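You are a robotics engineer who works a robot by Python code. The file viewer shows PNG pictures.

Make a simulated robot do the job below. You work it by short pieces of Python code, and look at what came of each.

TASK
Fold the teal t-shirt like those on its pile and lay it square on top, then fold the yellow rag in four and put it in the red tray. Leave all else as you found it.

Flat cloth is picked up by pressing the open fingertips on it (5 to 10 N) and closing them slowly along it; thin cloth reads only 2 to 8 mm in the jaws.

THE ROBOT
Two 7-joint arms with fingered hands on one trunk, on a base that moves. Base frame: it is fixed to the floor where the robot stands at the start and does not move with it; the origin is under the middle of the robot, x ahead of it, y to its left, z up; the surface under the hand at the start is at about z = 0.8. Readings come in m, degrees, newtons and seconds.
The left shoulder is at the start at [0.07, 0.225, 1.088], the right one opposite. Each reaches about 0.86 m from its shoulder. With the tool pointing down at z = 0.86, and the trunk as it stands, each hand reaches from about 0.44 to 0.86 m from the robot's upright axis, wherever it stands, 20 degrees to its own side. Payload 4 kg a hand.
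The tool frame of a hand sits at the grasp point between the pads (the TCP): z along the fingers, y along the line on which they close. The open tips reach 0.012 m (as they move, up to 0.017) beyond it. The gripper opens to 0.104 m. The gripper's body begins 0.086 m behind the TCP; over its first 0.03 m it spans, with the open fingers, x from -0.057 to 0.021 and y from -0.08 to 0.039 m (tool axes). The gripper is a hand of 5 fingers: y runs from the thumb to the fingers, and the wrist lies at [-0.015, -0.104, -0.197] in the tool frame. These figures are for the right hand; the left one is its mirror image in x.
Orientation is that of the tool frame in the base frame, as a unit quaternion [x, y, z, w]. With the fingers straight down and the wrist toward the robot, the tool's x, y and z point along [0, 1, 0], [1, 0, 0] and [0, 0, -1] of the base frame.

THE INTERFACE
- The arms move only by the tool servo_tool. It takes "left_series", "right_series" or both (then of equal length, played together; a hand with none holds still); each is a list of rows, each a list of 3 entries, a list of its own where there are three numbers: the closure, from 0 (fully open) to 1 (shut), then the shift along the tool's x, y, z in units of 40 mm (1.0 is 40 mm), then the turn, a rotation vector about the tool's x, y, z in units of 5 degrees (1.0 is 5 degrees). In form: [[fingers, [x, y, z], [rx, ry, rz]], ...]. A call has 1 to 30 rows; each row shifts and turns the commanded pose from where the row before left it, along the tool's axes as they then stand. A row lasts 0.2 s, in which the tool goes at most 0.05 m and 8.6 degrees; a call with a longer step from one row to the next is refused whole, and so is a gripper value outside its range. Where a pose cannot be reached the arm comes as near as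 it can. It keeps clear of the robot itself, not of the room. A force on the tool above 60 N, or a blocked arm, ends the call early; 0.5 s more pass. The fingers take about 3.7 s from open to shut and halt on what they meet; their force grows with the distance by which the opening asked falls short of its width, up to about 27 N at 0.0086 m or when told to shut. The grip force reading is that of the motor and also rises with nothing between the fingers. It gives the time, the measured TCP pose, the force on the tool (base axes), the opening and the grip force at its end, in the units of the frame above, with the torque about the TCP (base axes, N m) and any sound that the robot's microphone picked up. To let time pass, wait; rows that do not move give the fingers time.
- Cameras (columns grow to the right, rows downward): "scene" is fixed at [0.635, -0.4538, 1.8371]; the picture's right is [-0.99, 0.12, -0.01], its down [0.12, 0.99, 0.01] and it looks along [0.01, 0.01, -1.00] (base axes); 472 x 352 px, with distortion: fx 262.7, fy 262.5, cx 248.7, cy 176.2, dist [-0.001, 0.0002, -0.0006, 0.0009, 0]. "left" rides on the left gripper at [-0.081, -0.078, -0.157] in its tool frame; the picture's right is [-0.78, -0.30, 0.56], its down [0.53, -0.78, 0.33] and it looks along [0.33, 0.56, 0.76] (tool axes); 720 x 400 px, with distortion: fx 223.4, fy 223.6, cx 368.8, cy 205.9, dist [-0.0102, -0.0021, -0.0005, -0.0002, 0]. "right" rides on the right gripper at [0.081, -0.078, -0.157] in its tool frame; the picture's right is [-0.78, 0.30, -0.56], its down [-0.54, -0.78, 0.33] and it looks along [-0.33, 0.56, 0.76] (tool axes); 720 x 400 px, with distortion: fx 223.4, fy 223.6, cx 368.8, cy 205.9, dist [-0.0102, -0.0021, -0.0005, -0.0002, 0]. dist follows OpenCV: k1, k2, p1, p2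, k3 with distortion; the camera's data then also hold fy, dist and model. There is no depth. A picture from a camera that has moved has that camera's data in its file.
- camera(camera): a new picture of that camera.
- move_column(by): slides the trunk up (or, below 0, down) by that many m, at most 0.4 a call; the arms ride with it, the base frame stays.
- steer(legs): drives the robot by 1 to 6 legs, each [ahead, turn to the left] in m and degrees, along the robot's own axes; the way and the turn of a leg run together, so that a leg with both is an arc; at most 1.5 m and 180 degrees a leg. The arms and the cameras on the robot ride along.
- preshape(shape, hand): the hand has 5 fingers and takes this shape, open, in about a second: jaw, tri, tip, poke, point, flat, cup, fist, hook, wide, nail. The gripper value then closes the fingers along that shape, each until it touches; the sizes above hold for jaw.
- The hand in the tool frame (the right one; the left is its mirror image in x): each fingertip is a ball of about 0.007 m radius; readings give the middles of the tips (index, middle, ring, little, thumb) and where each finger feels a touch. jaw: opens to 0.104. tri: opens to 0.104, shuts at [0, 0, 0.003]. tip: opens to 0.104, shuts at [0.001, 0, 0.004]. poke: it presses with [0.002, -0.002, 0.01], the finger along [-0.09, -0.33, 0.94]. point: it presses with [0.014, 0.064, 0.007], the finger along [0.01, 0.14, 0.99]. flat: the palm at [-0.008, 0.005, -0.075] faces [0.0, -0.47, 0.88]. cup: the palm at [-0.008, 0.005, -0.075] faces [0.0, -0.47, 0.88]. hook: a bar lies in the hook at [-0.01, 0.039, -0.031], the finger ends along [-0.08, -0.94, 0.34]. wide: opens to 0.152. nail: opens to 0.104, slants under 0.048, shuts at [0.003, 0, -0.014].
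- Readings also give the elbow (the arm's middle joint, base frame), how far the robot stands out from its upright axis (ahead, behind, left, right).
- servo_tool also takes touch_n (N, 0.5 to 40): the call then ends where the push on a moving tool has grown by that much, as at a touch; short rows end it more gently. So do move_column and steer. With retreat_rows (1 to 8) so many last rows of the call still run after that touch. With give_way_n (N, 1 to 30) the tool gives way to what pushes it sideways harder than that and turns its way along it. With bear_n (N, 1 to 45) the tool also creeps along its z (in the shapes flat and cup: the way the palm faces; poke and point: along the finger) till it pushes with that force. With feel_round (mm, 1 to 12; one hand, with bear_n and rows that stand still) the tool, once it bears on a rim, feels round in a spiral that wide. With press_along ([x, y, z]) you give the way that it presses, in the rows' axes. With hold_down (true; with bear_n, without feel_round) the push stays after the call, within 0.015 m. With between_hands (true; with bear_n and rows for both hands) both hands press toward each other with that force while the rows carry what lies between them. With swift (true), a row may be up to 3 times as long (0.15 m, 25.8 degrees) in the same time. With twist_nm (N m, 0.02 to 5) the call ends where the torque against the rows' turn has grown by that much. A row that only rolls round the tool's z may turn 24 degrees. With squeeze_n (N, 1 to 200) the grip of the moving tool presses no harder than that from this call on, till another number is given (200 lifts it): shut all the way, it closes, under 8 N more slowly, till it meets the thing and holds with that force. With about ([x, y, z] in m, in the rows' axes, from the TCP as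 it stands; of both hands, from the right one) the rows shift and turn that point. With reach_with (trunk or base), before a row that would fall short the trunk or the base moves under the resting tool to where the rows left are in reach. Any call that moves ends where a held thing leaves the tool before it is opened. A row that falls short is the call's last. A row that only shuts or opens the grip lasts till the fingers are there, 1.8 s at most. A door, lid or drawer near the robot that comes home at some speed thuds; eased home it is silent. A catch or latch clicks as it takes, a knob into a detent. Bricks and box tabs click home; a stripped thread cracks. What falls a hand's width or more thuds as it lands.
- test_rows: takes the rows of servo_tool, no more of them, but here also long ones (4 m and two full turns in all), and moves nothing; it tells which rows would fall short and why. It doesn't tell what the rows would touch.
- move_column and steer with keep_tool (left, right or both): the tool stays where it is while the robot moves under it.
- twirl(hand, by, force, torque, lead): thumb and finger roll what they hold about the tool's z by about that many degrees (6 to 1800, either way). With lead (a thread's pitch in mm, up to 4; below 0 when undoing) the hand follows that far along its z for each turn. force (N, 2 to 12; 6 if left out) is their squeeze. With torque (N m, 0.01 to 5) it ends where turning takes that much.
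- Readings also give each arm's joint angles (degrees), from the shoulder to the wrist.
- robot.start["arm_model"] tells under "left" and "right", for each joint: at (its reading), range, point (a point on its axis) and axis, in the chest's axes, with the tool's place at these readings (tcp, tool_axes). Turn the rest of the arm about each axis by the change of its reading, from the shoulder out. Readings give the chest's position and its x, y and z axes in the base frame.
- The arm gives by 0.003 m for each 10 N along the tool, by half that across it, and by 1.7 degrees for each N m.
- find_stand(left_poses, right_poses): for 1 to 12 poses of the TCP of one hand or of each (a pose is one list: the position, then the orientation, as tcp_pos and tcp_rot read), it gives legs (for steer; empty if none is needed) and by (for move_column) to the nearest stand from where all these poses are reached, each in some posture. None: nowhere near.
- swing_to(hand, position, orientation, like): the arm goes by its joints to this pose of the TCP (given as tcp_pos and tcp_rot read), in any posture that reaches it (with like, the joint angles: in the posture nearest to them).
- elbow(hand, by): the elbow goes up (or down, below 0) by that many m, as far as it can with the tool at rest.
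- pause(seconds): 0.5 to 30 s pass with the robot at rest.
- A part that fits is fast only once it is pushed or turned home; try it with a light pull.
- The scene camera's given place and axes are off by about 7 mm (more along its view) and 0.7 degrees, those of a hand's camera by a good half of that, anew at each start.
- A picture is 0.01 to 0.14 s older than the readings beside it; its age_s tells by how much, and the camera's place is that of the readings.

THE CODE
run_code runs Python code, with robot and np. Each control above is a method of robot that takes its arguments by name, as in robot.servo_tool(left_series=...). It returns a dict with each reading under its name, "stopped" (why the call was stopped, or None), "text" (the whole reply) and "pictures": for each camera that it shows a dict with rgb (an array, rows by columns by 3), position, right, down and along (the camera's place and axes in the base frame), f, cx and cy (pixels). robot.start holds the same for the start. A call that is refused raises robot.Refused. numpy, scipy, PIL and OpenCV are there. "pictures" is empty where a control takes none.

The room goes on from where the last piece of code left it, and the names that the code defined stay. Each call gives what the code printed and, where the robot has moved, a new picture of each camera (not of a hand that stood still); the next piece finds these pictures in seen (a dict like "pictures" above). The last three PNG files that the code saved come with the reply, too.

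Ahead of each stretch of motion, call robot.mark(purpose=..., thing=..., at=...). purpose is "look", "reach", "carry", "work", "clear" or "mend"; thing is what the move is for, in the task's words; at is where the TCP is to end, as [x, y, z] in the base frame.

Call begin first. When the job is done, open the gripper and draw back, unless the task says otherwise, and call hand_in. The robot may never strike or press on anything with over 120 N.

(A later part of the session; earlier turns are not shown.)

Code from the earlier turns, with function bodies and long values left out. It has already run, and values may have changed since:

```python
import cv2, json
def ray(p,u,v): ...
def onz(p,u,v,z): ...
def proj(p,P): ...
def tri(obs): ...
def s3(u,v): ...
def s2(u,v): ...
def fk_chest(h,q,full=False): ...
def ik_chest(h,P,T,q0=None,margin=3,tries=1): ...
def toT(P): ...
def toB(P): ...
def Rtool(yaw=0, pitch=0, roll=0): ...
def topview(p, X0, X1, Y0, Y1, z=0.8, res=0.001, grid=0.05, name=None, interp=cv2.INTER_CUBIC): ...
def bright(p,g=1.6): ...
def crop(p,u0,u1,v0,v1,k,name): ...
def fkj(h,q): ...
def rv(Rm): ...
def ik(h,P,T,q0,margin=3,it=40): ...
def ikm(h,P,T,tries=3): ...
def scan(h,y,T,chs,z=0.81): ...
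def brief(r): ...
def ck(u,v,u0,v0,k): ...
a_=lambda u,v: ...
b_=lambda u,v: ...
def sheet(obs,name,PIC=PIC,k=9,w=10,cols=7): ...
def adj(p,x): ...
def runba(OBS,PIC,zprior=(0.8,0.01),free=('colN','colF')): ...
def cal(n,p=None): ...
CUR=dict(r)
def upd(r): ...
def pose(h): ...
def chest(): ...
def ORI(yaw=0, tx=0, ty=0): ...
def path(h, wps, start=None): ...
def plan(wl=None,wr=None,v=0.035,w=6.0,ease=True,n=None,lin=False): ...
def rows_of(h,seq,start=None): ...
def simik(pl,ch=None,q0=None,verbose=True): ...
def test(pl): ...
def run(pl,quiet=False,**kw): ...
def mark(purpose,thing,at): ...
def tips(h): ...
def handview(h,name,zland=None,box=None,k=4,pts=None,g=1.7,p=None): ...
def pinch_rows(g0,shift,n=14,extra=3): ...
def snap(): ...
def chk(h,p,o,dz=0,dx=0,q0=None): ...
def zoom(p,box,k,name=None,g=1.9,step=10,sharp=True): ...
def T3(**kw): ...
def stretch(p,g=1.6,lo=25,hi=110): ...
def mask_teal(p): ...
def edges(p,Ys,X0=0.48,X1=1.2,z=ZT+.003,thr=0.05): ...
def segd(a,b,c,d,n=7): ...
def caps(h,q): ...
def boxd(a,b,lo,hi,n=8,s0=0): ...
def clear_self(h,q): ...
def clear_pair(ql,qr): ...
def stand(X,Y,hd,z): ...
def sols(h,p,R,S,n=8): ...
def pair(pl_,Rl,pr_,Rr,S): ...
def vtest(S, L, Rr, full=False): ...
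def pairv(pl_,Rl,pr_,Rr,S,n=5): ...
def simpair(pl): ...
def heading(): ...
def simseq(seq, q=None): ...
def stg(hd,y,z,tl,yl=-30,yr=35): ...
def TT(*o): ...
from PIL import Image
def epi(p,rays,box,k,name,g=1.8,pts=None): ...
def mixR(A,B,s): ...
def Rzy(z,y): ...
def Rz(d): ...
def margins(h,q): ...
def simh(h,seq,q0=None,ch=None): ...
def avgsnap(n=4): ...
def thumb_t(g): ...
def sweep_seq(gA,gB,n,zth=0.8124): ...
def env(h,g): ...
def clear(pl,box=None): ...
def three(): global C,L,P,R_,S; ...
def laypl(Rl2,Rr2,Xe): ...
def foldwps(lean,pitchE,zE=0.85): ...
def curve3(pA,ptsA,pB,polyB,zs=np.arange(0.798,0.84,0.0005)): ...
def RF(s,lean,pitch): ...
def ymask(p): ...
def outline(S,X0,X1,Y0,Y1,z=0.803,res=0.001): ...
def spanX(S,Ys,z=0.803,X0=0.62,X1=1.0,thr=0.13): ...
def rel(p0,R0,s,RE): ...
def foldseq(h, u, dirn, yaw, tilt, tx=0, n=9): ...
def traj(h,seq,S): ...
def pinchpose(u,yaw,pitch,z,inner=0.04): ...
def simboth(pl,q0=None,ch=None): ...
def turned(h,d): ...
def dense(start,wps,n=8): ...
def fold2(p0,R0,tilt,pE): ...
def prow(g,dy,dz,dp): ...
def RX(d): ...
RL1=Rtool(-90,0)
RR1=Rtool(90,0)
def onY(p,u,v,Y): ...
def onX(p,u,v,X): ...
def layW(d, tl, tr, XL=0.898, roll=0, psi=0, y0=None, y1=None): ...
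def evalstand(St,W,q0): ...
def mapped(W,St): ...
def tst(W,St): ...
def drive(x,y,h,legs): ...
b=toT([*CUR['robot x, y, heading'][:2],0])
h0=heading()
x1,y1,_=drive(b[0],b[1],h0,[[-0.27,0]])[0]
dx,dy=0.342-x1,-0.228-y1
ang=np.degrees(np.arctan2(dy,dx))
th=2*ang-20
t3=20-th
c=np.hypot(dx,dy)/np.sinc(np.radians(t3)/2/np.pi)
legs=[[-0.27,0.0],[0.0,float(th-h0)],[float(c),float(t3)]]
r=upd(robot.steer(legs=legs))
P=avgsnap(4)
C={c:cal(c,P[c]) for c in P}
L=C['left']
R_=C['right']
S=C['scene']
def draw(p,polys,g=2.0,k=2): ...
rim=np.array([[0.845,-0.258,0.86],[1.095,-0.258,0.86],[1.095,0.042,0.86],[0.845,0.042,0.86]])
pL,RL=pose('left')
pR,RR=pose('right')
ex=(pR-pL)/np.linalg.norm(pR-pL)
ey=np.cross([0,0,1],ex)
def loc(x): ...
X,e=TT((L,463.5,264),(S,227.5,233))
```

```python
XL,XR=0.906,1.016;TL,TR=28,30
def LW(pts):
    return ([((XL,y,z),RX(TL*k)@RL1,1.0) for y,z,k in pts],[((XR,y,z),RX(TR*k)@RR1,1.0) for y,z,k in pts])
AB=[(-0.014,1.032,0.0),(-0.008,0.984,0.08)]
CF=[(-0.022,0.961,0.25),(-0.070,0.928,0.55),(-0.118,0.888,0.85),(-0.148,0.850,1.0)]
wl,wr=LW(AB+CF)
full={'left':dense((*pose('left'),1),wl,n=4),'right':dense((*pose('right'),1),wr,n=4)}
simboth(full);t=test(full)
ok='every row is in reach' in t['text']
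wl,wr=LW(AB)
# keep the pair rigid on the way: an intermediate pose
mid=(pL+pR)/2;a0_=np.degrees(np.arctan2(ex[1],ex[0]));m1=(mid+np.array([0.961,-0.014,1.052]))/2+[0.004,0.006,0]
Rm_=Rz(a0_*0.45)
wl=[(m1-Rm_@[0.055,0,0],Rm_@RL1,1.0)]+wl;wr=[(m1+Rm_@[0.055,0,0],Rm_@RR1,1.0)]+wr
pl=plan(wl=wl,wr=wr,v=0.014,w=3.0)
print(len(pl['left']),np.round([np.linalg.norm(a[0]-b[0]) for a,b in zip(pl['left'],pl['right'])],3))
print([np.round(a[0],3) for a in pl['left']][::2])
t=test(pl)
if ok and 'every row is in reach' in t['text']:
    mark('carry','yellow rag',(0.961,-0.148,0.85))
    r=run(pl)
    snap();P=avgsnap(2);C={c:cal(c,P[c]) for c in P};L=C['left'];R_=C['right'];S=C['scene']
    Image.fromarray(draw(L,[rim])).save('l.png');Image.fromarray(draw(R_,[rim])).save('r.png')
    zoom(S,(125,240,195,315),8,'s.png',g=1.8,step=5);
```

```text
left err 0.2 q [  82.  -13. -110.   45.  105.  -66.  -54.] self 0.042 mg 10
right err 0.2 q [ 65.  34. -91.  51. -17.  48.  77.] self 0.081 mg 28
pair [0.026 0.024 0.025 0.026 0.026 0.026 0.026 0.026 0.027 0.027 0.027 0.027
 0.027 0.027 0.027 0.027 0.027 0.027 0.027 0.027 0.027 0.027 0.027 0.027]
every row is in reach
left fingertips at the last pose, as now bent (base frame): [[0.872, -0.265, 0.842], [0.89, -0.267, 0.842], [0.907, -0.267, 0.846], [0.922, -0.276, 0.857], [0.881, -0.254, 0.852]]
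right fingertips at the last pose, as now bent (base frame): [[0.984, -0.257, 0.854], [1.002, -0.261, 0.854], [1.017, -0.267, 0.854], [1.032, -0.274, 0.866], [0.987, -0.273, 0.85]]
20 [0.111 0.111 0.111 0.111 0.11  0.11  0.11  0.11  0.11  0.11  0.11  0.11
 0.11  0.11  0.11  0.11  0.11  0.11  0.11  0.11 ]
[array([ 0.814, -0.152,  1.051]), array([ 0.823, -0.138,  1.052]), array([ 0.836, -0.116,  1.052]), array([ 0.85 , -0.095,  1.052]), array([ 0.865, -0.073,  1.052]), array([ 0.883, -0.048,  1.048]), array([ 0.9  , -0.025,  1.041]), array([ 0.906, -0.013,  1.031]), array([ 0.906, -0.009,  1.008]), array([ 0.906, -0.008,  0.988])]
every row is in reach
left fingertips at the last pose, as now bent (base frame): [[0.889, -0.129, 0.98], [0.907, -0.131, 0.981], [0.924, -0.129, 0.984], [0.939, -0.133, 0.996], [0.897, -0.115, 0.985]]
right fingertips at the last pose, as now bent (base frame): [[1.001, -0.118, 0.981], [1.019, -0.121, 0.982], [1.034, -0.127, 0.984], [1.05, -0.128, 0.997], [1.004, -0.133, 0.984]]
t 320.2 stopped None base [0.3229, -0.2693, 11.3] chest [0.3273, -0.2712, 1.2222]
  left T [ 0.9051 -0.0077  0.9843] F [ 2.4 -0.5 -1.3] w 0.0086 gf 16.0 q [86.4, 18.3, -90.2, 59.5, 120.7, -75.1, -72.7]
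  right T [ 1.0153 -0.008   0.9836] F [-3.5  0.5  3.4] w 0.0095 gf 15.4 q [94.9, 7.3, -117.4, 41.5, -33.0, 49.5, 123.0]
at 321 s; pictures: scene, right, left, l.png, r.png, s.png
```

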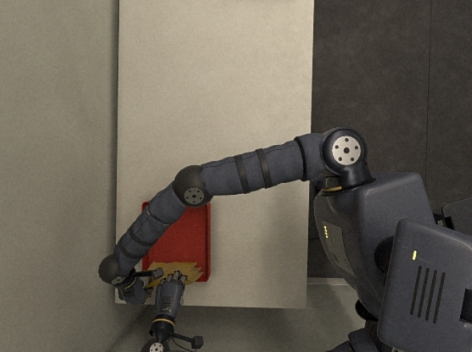

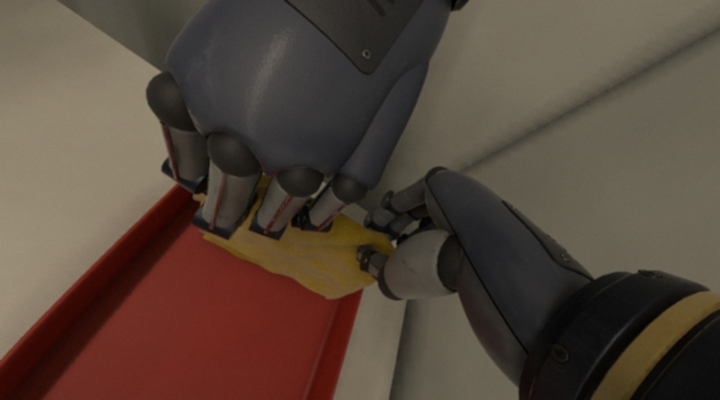

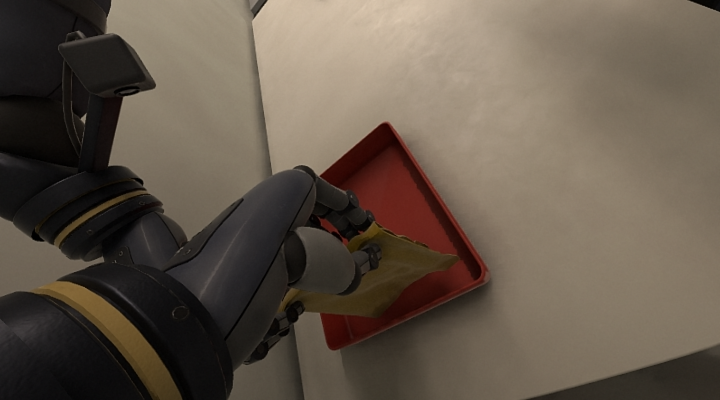

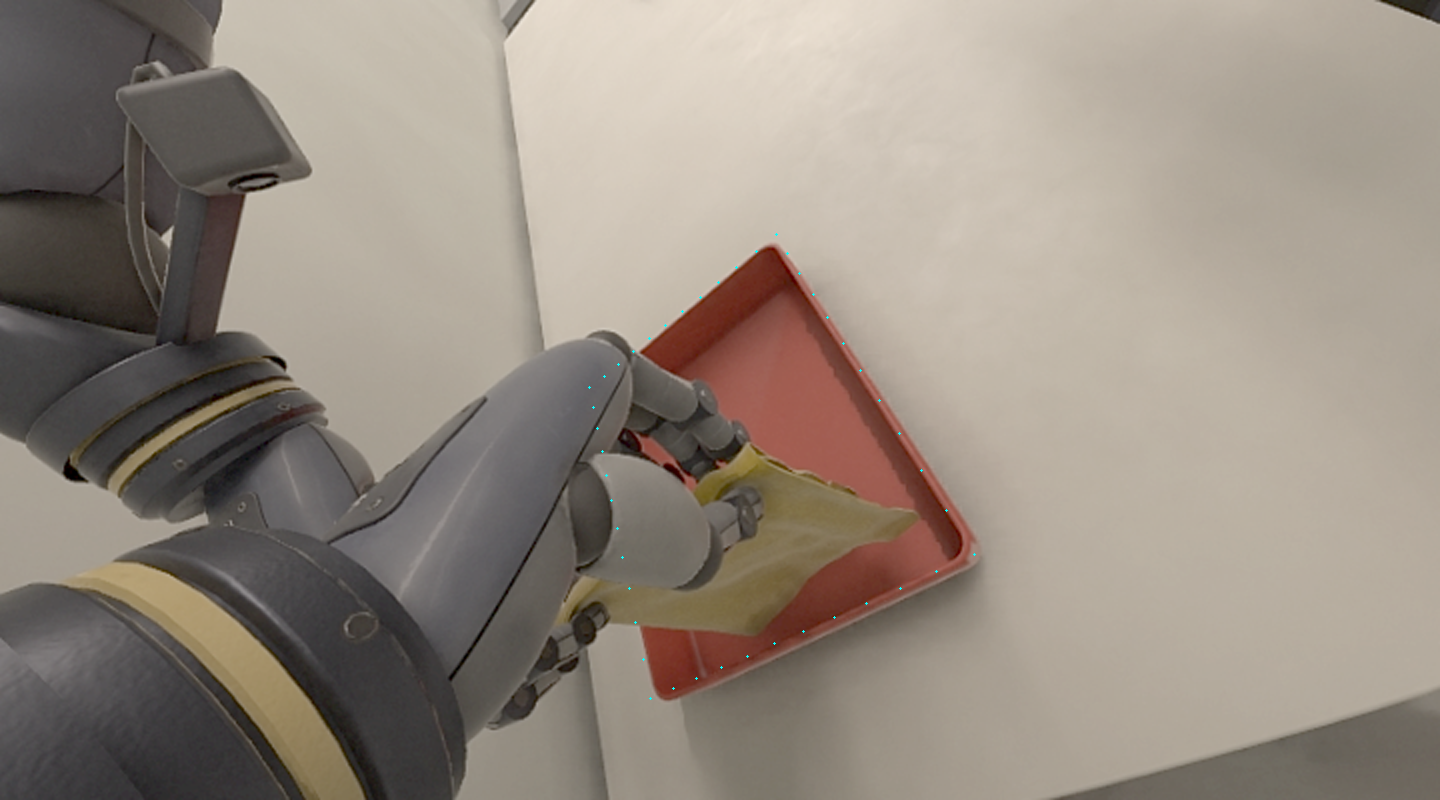

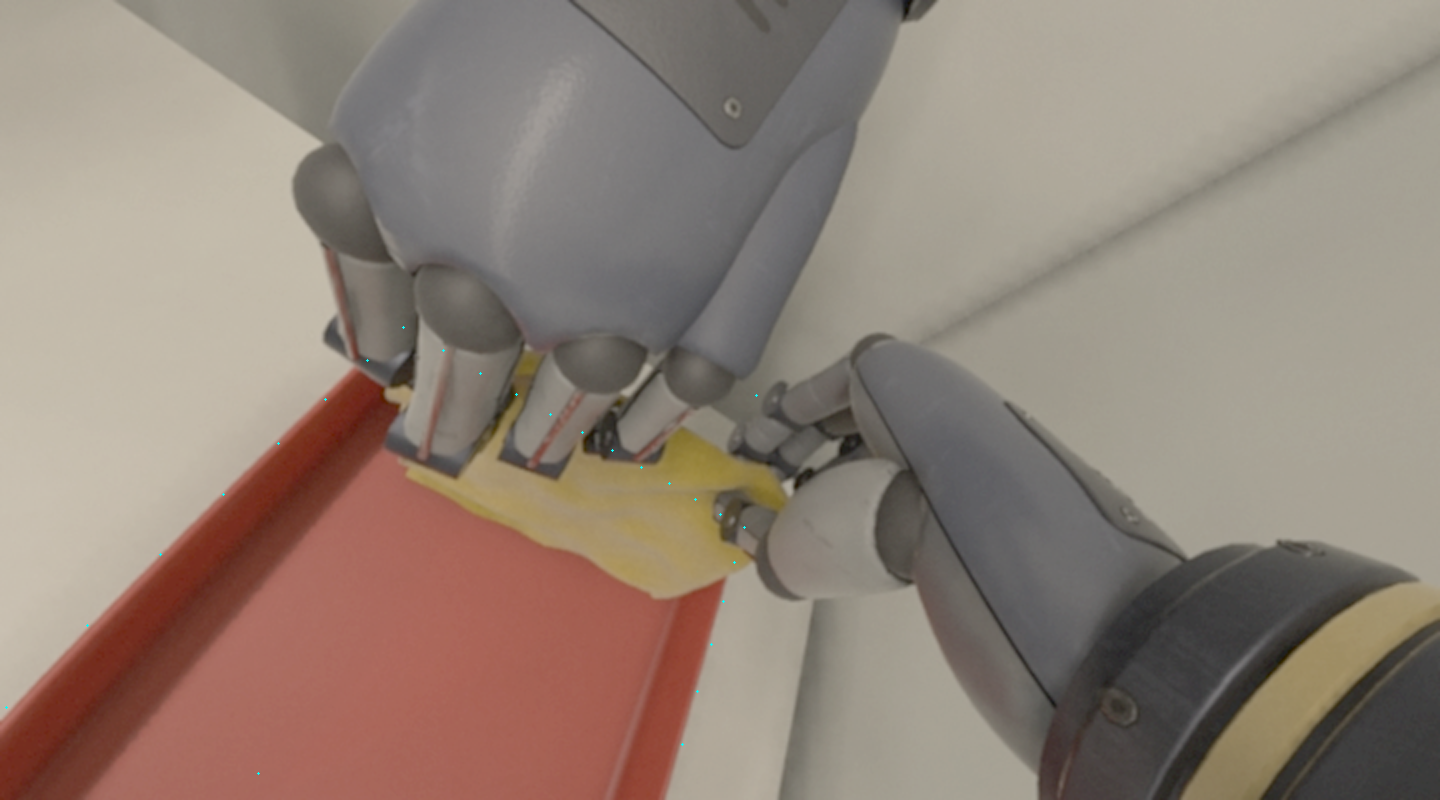

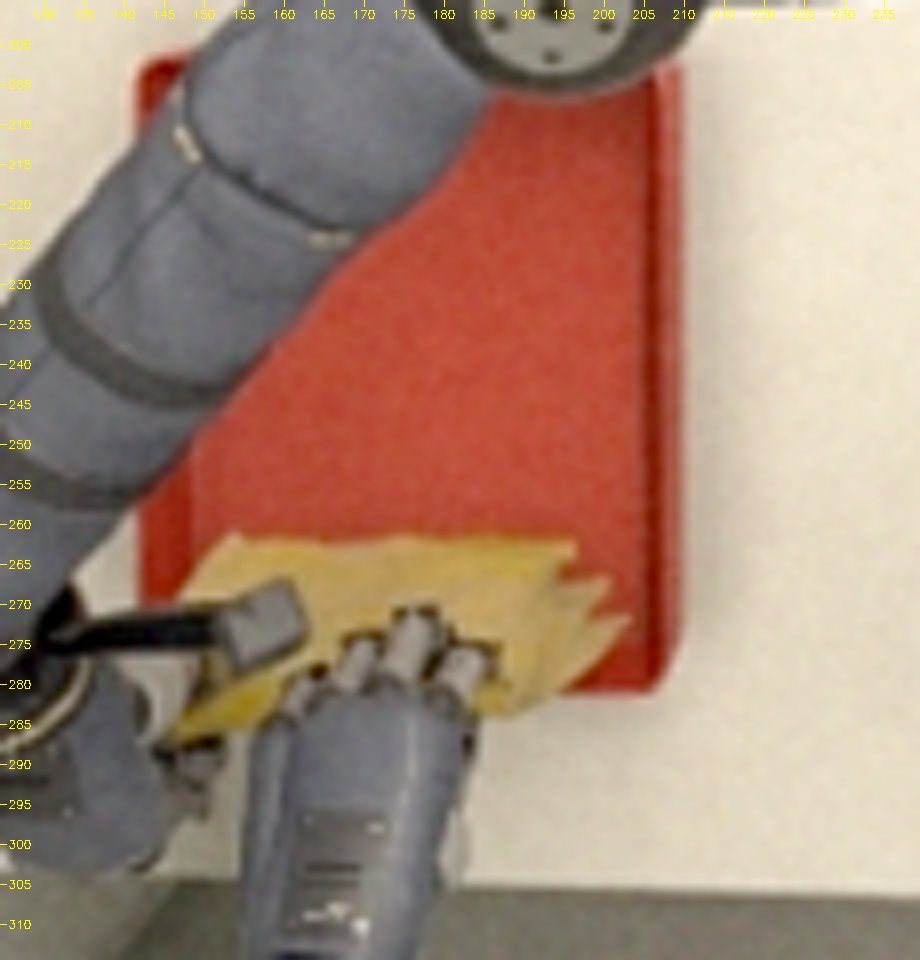

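```python
print('right far',TT((R_,327,299),(S,153.5,261.3)))
print('right near',TT((R_,203,238.5),(S,196.3,262.3)))
print('right near 2',TT((R_,199,230),(S,196.5,266)))
print('left near',TT((L,459,258),(S,203.3,272)))
print('left far',[onX(L,379,317,X).round(3) for X in (1.01,1.02,1.03)])
zoom(R_,(180,400,170,310),6,'r.png',g=2.2)
zoom(S,(140,212,252,292),18,'s.png',g=1.8,step=5);
```

```text
right far (array([ 1.0502, -0.0282,  0.8526]), array([0.0002, 0.0002]))
right near (array([ 0.8925, -0.0228,  0.8342]), array([0.0002, 0.0002]))
right near 2 (array([ 0.887 , -0.0201,  0.8586]), array([0.0027, 0.0027]))
left near (array([0.8624, 0.0088, 0.8473]), array([0.0001, 0.0001]))
left far [array([1.01 , 0.03 , 0.827]), array([1.02 , 0.028, 0.81 ]), array([1.03 , 0.026, 0.793])]
at 321 s; pictures: r.png, s.png
```

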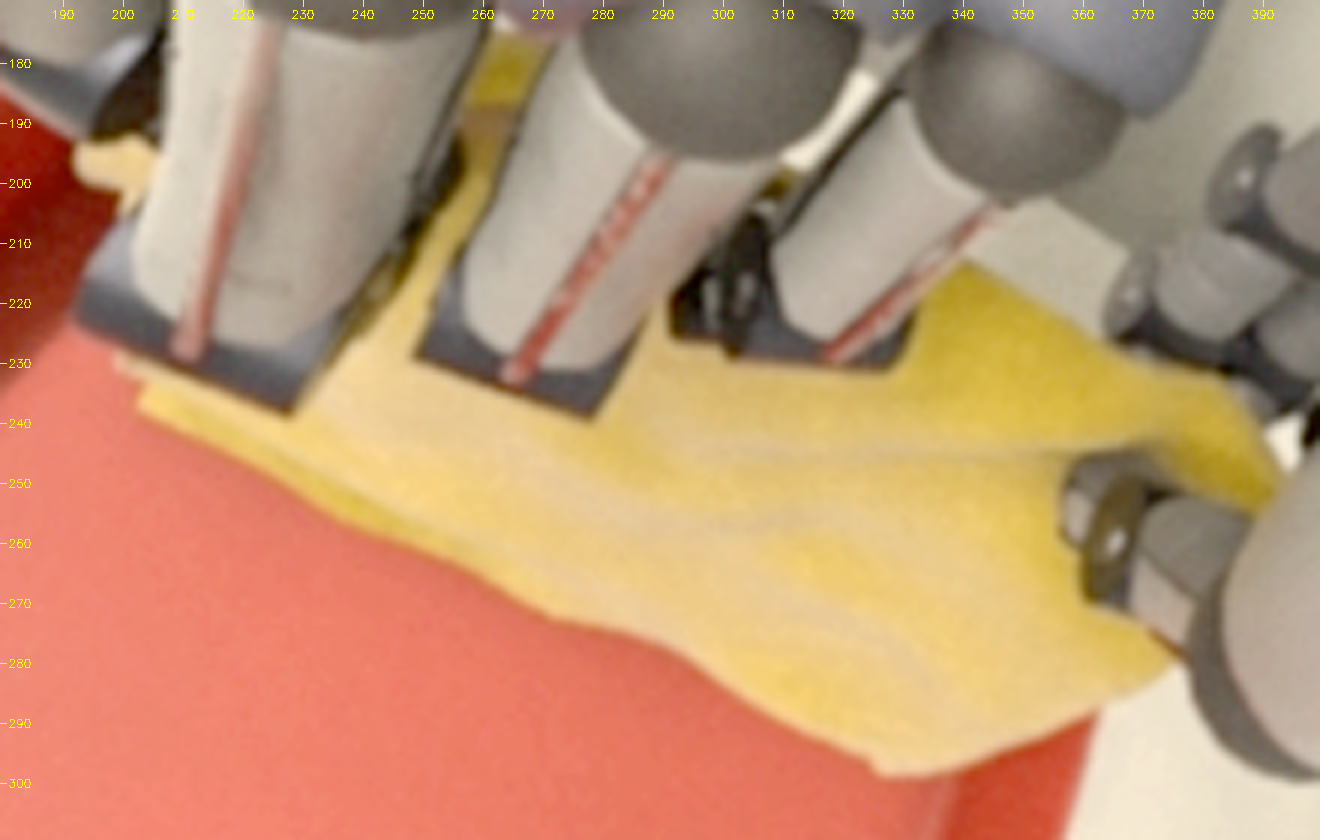

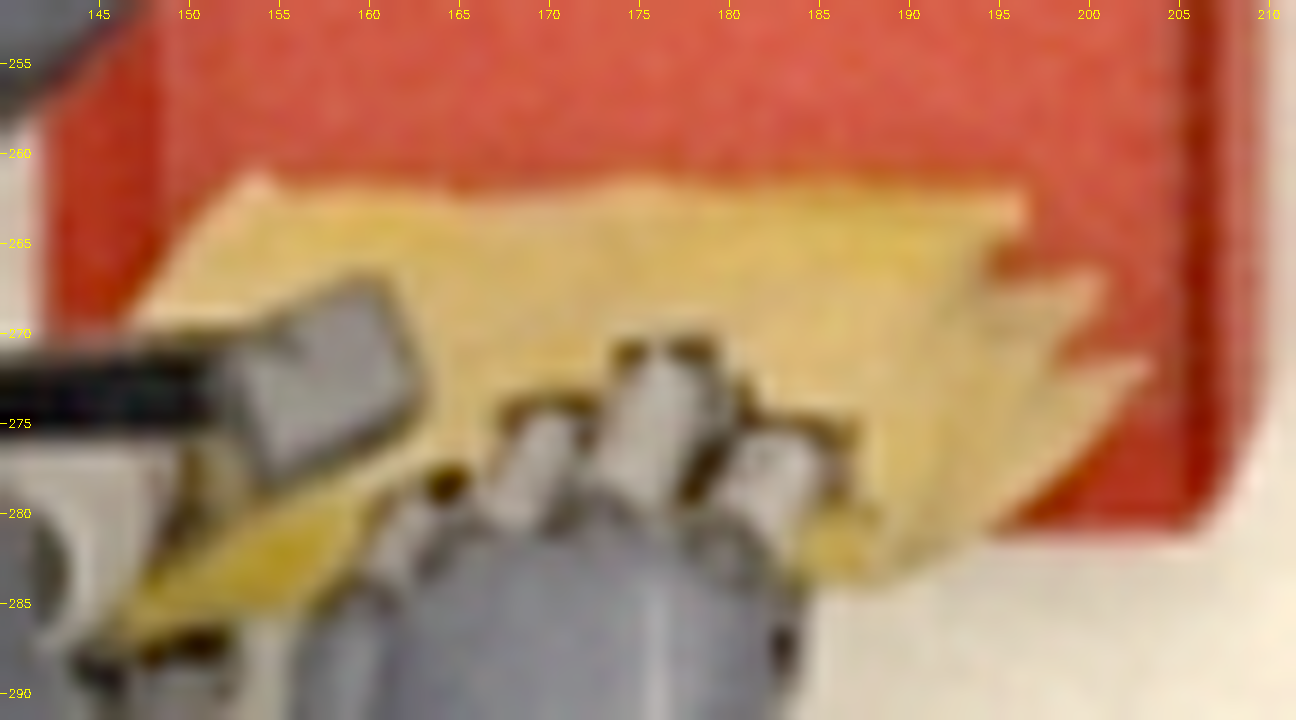

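```python
TL,TR=27,27
XL,XR=0.908,1.018
wl,wr=LW([(-0.010,0.964,0.10),(-0.040,0.951,0.15),(-0.078,0.938,0.3),(-0.115,0.913,0.6)])
pl=plan(wl=wl,wr=wr,v=0.011,w=3.0);print(len(pl['left']))
t=test(pl)
if 'every row is in reach' in t['text']:
    r=run(pl)
    P=avgsnap(2);C={c:cal(c,P[c]) for c in P};L=C['left'];R_=C['right'];S=C['scene']
    zoom(L,(250,600,130,400),4,'l.png',g=2.0,step=20);zoom(R_,(130,480,130,400),4,'r.png',g=2.2,step=20)
    zoom(S,(125,240,195,315),8,'s.png',g=1.8,step=5);
```

```text
16
every row is in reach
left fingertips at the last pose, as now bent (base frame): [[0.879, -0.235, 0.906], [0.897, -0.237, 0.907], [0.914, -0.236, 0.912], [0.929, -0.242, 0.923], [0.888, -0.222, 0.914]]
right fingertips at the last pose, as now bent (base frame): [[0.991, -0.224, 0.914], [1.008, -0.228, 0.915], [1.024, -0.234, 0.916], [1.04, -0.238, 0.929], [0.994, -0.24, 0.914]]
t 324.2 stopped None base [0.3229, -0.2693, 11.3] chest [0.3272, -0.2713, 1.2209]
  left T [ 0.9082 -0.1155  0.9136] F [ 0.4  1.9 -1.2] w 0.0086 gf 16.1 q [85.9, 0.8, -101.2, 56.5, 110.9, -66.3, -58.2]
  right T [ 1.018  -0.1161  0.9151] F [-0.2  1.7 -0.3] w 0.0095 gf 16.2 q [83.3, 30.9, -106.6, 59.6, -28.7, 40.6, 102.7]
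at 324 s; pictures: scene, right, left, l.png, r.png, s.png
```

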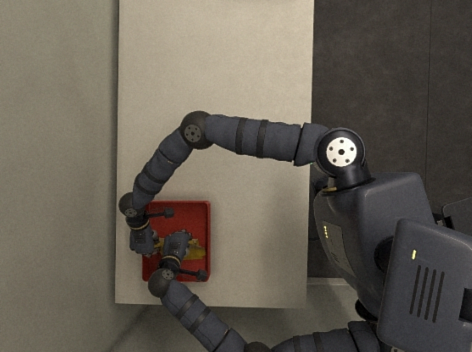

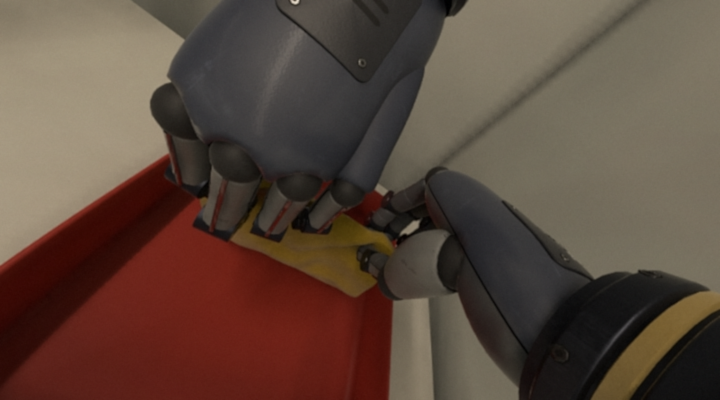

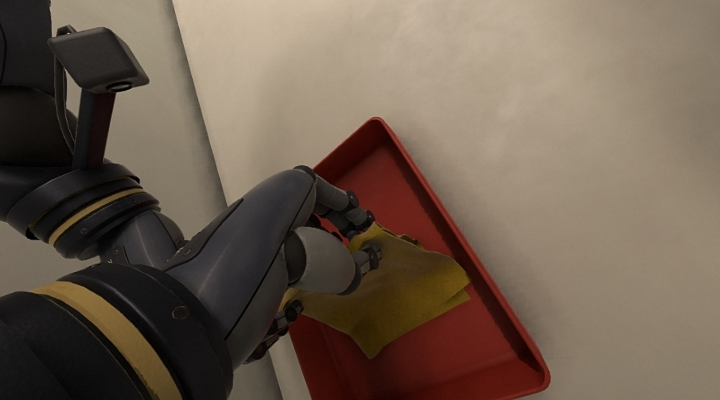

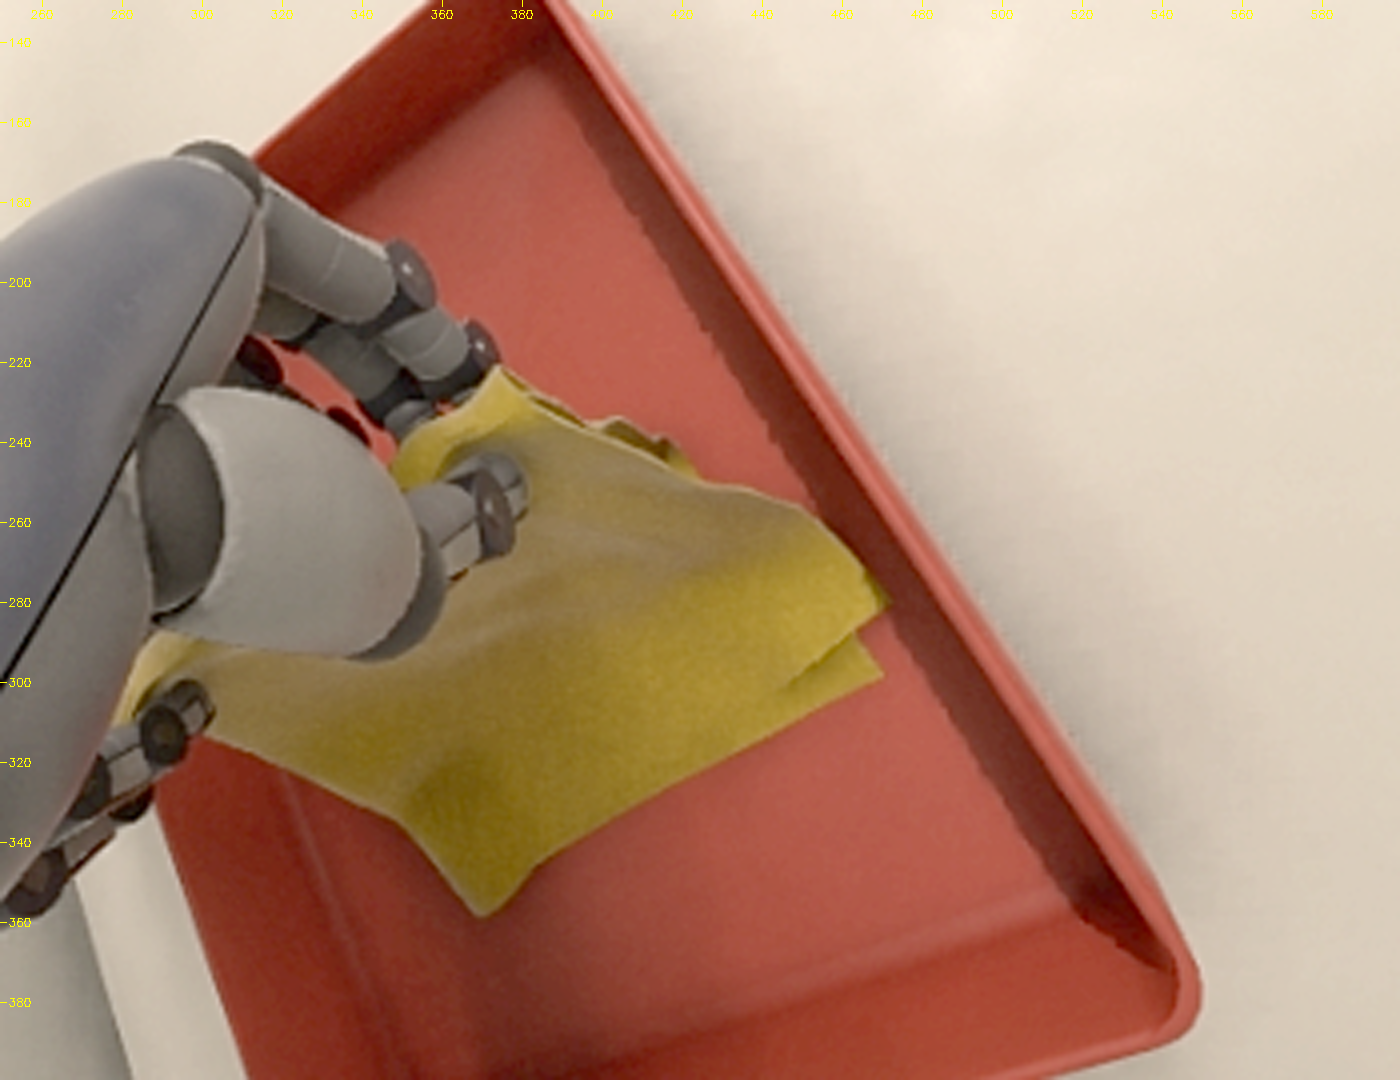

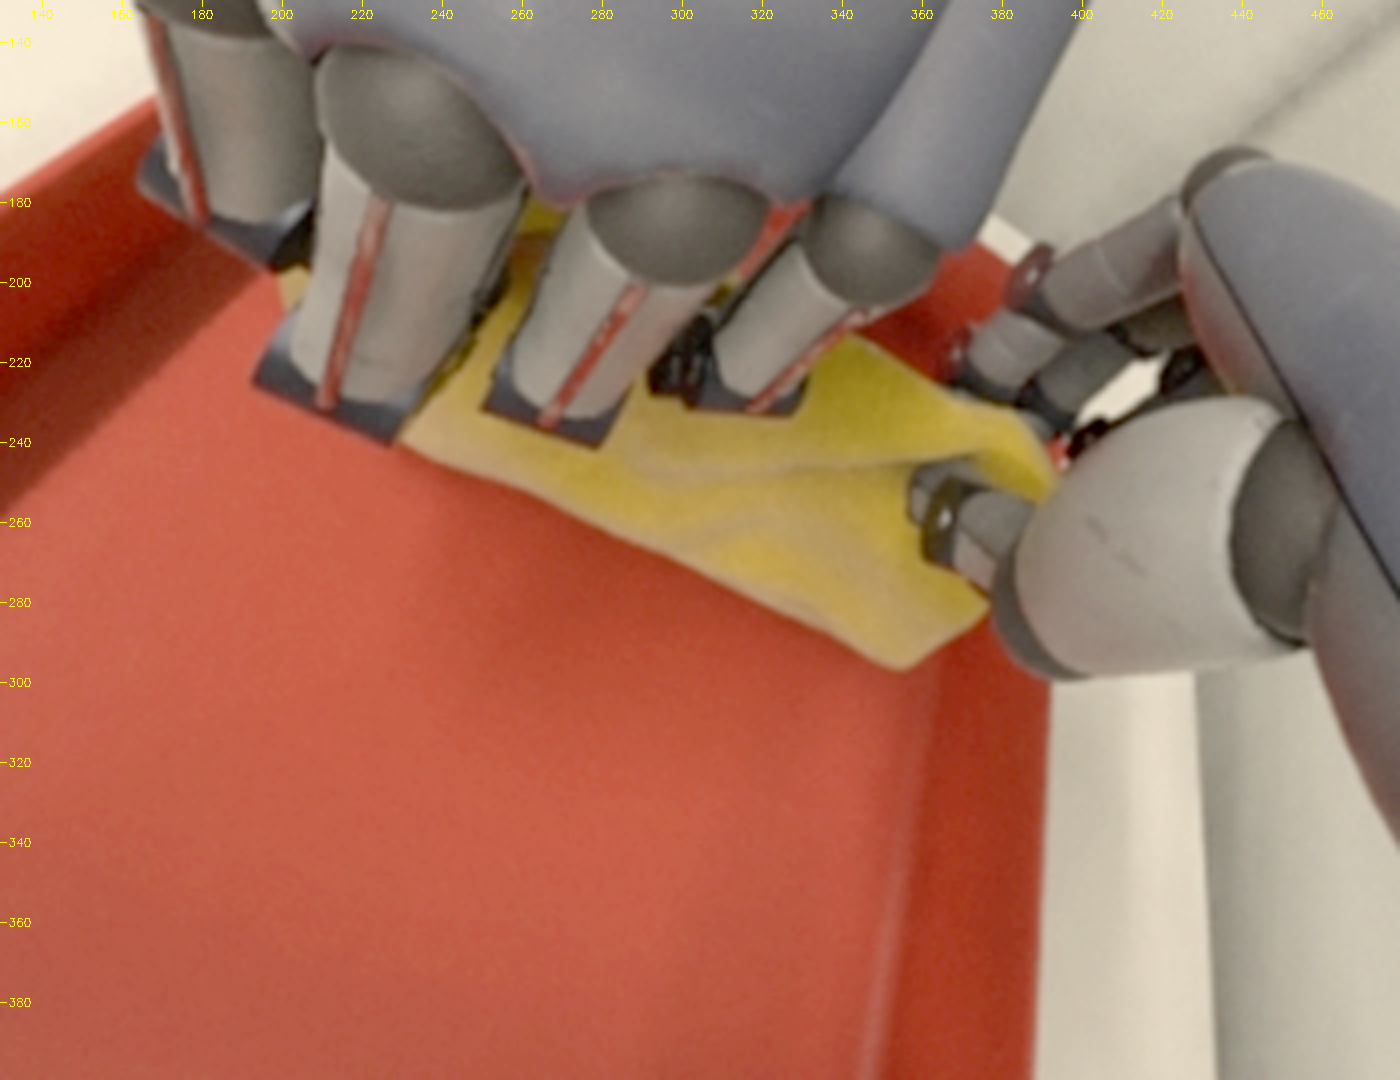

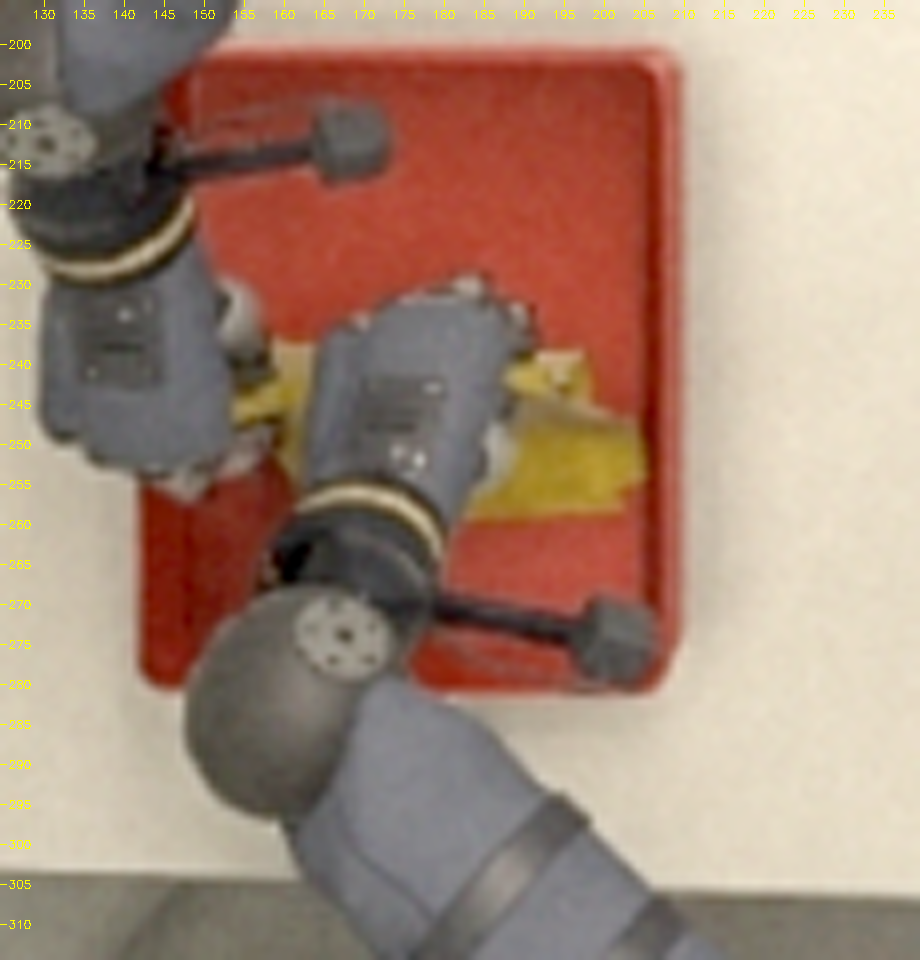

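```python
print('near edge pts',TT((L,417,238.5),(S,197.5,238.5)),TT((L,403,233),(S,194,238.3)))
print('top corner',toT(onz(L,472,280,0.812)),'inner corner',toT(onz(L,470,298.5,0.807)),'far',toT(onz(L,370,359,0.81)))
for u,v in ((232,241),(280,261),(320,280),(355,297)):
    print((u,v),[toT(onz(R_,u,v,z)).round(3) for z in (0.81,0.84,0.87)])
print([toT(onz(S,162,237.5,z)).round(3) for z in (0.81,0.84,0.87)])
P=avgsnap(6);C={c:cal(c,P[c]) for c in P};L=C['left'];R_=C['right'];S=C['scene']
zoom(L,(360,490,205,315),10,'l.png',g=2.0,step=10)
zoom(S,(175,215,225,265),22,'s.png',g=1.8,step=5);
```

```text
near edge pts (array([ 0.8923, -0.1099,  0.818 ]), array([0.0005, 0.0005])) (array([ 0.8971, -0.1191,  0.8502]), array([0.0024, 0.0024]))
top corner [ 0.8623 -0.0426  0.812 ] inner corner [ 0.8754 -0.0255  0.807 ] far [ 1.0274 -0.0055  0.81  ]
(232, 241) [array([ 0.923, -0.107,  0.81 ]), array([ 0.925, -0.123,  0.84 ]), array([ 0.927, -0.139,  0.87 ])]
(280, 261) [array([ 0.974, -0.103,  0.81 ]), array([ 0.969, -0.12 ,  0.84 ]), array([ 0.965, -0.136,  0.87 ])]
(320, 280) [array([ 1.025, -0.102,  0.81 ]), array([ 1.014, -0.119,  0.84 ]), array([ 1.002, -0.135,  0.87 ])]
(355, 297) [array([ 1.076, -0.101,  0.81 ]), array([ 1.058, -0.118,  0.84 ]), array([ 1.04 , -0.135,  0.87 ])]
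[array([ 1.034, -0.108,  0.81 ]), array([ 1.024, -0.116,  0.84 ]), array([ 1.013, -0.123,  0.87 ])]
at 324 s; pictures: l.png, s.png
```

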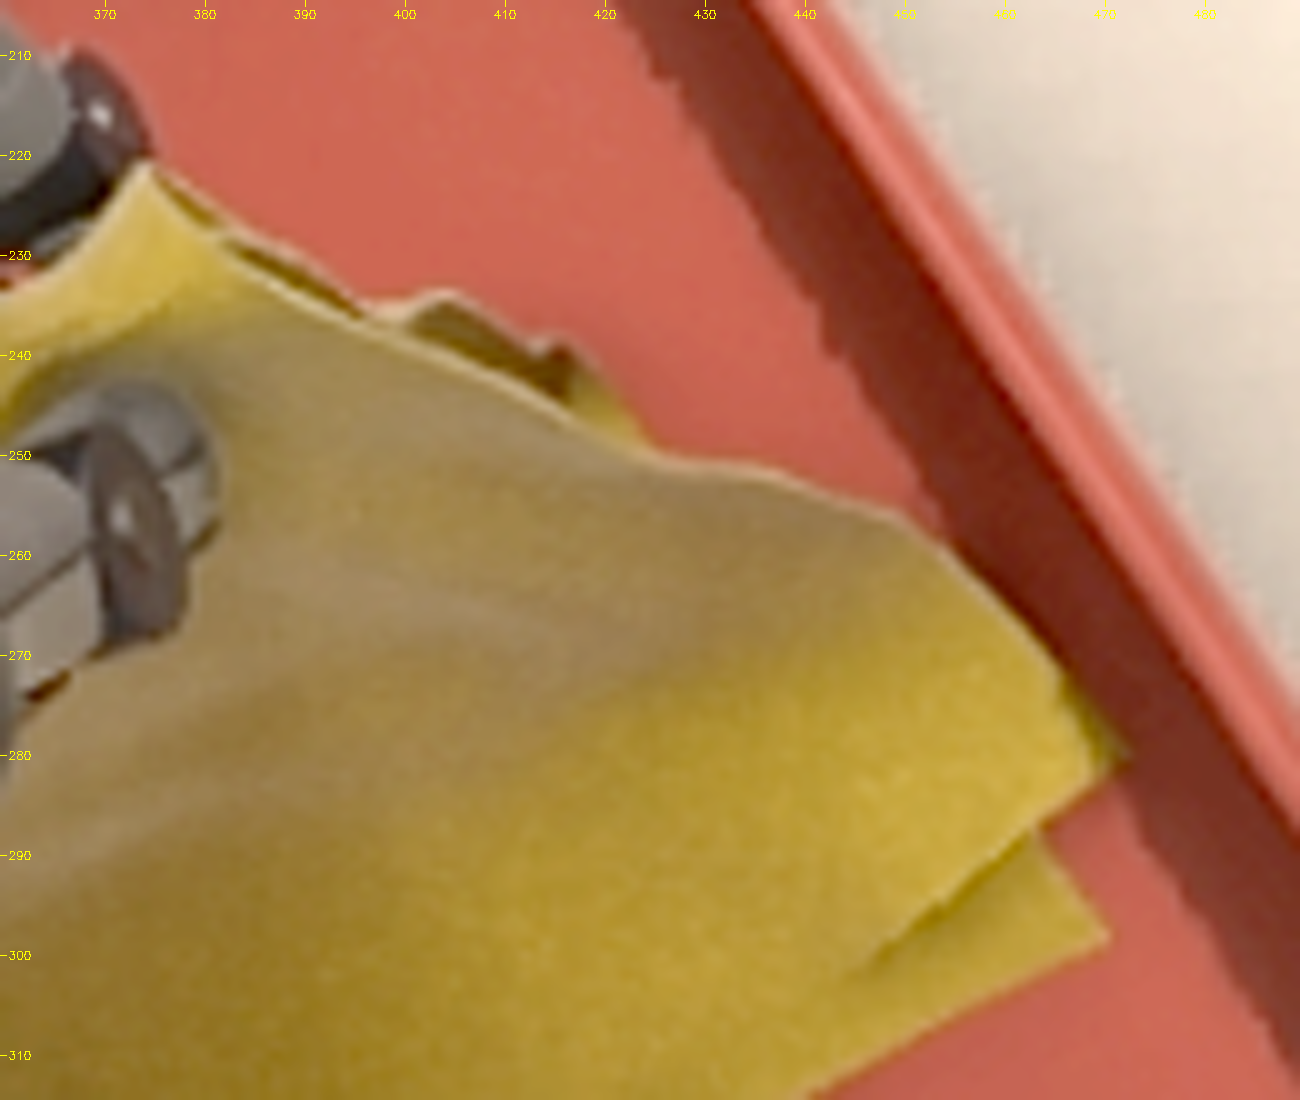

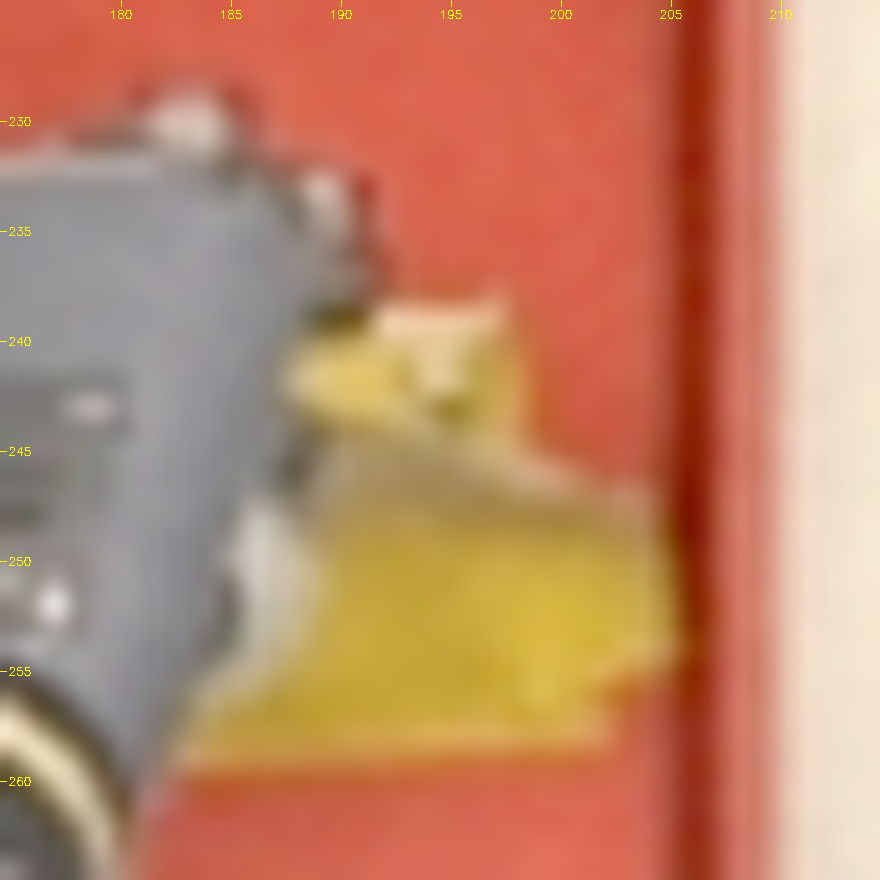

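```python
def LW2(pts,tl,tr):
    return ([((XL,y,z),RX(-tl*k)@RL1,1.0) for y,z,k in pts],[((XR,y,z),RX(-tr*k)@RR1,1.0) for y,z,k in pts])
XL,XR=0.908,1.018
UP=[(-0.145,0.975,-0.3),(-0.205,1.038,0.0),(-0.305,1.045,0.15)]
LAY=[(-0.305,0.975,0.15),(-0.27,0.966,0.2),(-0.235,0.946,0.35),(-0.20,0.916,0.55),(-0.168,0.886,0.75),(-0.135,0.862,0.92),(-0.097,0.846,1.0)]
wl,wr=LW2(UP,30,24)
up={'left':dense((*pose('left'),1),wl,n=4),'right':dense((*pose('right'),1),wr,n=4)}
q=simboth(up);test(up)
c0,Rc0=chest()
for tl_,tr_ in ((30,24),(33,30)):
    l2,r2=LW2(LAY,tl_,tr_)
    lay={'left':dense(l2[0],l2[1:],n=3),'right':dense(r2[0],r2[1:],n=3)}
    simboth(lay,q,(c0-[0,0,0.07],Rc0))
    clear(lay,box=np.array([[0.84,0.038,0.79],[1.1,0.046,0.862]]));clear(lay,box=np.array([[0.84,-0.26,0.79],[1.1,-0.252,0.862]]))
    W={'left':wl+[(np.array(p)+[0,0,0.07],R,g) for p,R,g in l2],'right':wr+[(np.array(p)+[0,0,0.07],R,g) for p,R,g in r2]}
    test({h:dense((*pose(h),1),W[h],n=3) for h in W})
```

```text
left err 0.3 q [ 90. -14. -88.  47. 122. -65. -54.] self 0.039 mg 9
right err 0.0 q [ 112.   48. -124.   73.  -41.   61.  117.] self 0.113 mg 23
pair [0.027 0.026 0.026 0.026 0.026 0.026 0.026 0.026 0.026 0.027 0.027 0.027]
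every row is in reach
left fingertips at the last pose, as now bent (base frame): [[0.855, -0.425, 1.042], [0.873, -0.427, 1.043], [0.89, -0.424, 1.045], [0.905, -0.427, 1.058], [0.863, -0.41, 1.045]]
right fingertips at the last pose, as now bent (base frame): [[0.969, -0.413, 1.04], [0.986, -0.416, 1.04], [1.002, -0.422, 1.043], [1.018, -0.421, 1.056], [0.972, -0.428, 1.045]]
left err 0.3 q [ 66.  11. -74.  45. 135. -74. -94.] self 0.043 mg 11
right err 0.3 q [  93.    2. -129.   34.  -44.   63.  130.] self 0.073 mg 18
pair [0.027 0.027 0.027 0.027 0.027 0.027 0.027 0.027 0.027 0.027 0.027 0.027
 0.027 0.027 0.027 0.028 0.028 0.028]
{'left': ('tray 0.036 at 17', 'lowest 0.829'), 'right': ('tray 0.069 at 17', 'lowest 0.829')}
{'left': ('tray 0.058 at 9', 'lowest 0.829'), 'right': ('tray 0.058 at 8', 'lowest 0.829')}
every row is in reach
left fingertips at the last pose, as now bent (base frame): [[0.881, -0.218, 0.918], [0.899, -0.22, 0.919], [0.916, -0.216, 0.919], [0.932, -0.214, 0.931], [0.889, -0.204, 0.914]]
right fingertips at the last pose, as now bent (base frame): [[0.993, -0.209, 0.906], [1.01, -0.212, 0.907], [1.026, -0.216, 0.911], [1.043, -0.211, 0.922], [0.996, -0.221, 0.916]]
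left err 0.3 q [ 65.  11. -73.  42. 136. -76. -96.] self 0.044 mg 11
right err 0.3 q [  90.   -5. -131.   22.  -46.   71.  129.] self 0.060 mg 16
pair [0.026 0.026 0.026 0.027 0.027 0.027 0.027 0.027 0.027 0.027 0.027 0.027
 0.027 0.027 0.027 0.027 0.027 0.027]
{'left': ('tray 0.034 at 17', 'lowest 0.829'), 'right': ('tray 0.062 at 17', 'lowest 0.828')}
{'left': ('tray 0.058 at 9', 'lowest 0.829'), 'right': ('tray 0.059 at 8', 'lowest 0.828')}
every row is in reach
left fingertips at the last pose, as now bent (base frame): [[0.881, -0.218, 0.919], [0.899, -0.22, 0.92], [0.916, -0.216, 0.92], [0.932, -0.213, 0.931], [0.889, -0.204, 0.914]]
right fingertips at the last pose, as now bent (base frame): [[0.992, -0.21, 0.905], [1.01, -0.212, 0.905], [1.026, -0.216, 0.91], [1.043, -0.21, 0.92], [0.996, -0.221, 0.916]]
at 324 s; pictures: scene
```

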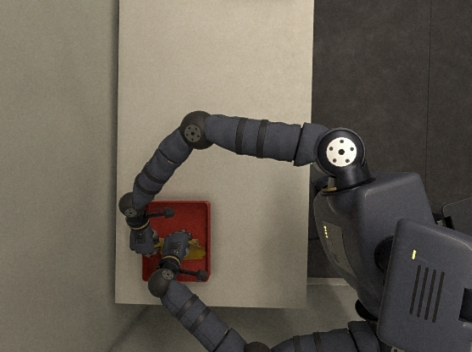

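```python
mark('mend','yellow rag',(0.963,-0.305,1.045))
wl,wr=LW2(UP,30,24)
pl=plan(wl=wl,wr=wr,v=0.017,w=3.0);print(len(pl['left']))
r=run(pl)
snap();P=avgsnap(3);C={c:cal(c,P[c]) for c in P};L=C['left'];R_=C['right'];S=C['scene']
zoom(L,(250,600,130,400),4,'l.png',g=2.0,step=20);zoom(R_,(130,480,130,400),4,'r.png',g=2.2,step=20)
zoom(S,(115,230,150,250),9,'s.png',g=1.8,step=5);
```

```text
19
t 328.5 stopped None base [0.3229, -0.2693, 11.3] chest [0.3273, -0.2715, 1.2203]
  left T [ 0.9076 -0.3055  1.0441] F [ 2.   1.7 -0.7] w 0.0086 gf 15.9 q [90.2, -14.5, -87.3, 47.5, 120.3, -64.9, -53.7]
  right T [ 1.0186 -0.305   1.0439] F [-3.3  2.2  1.4] w 0.0095 gf 16.4 q [112.7, 47.4, -124.3, 72.7, -39.6, 60.7, 116.2]
at 329 s; pictures: scene, right, left, l.png, r.png, s.png
```

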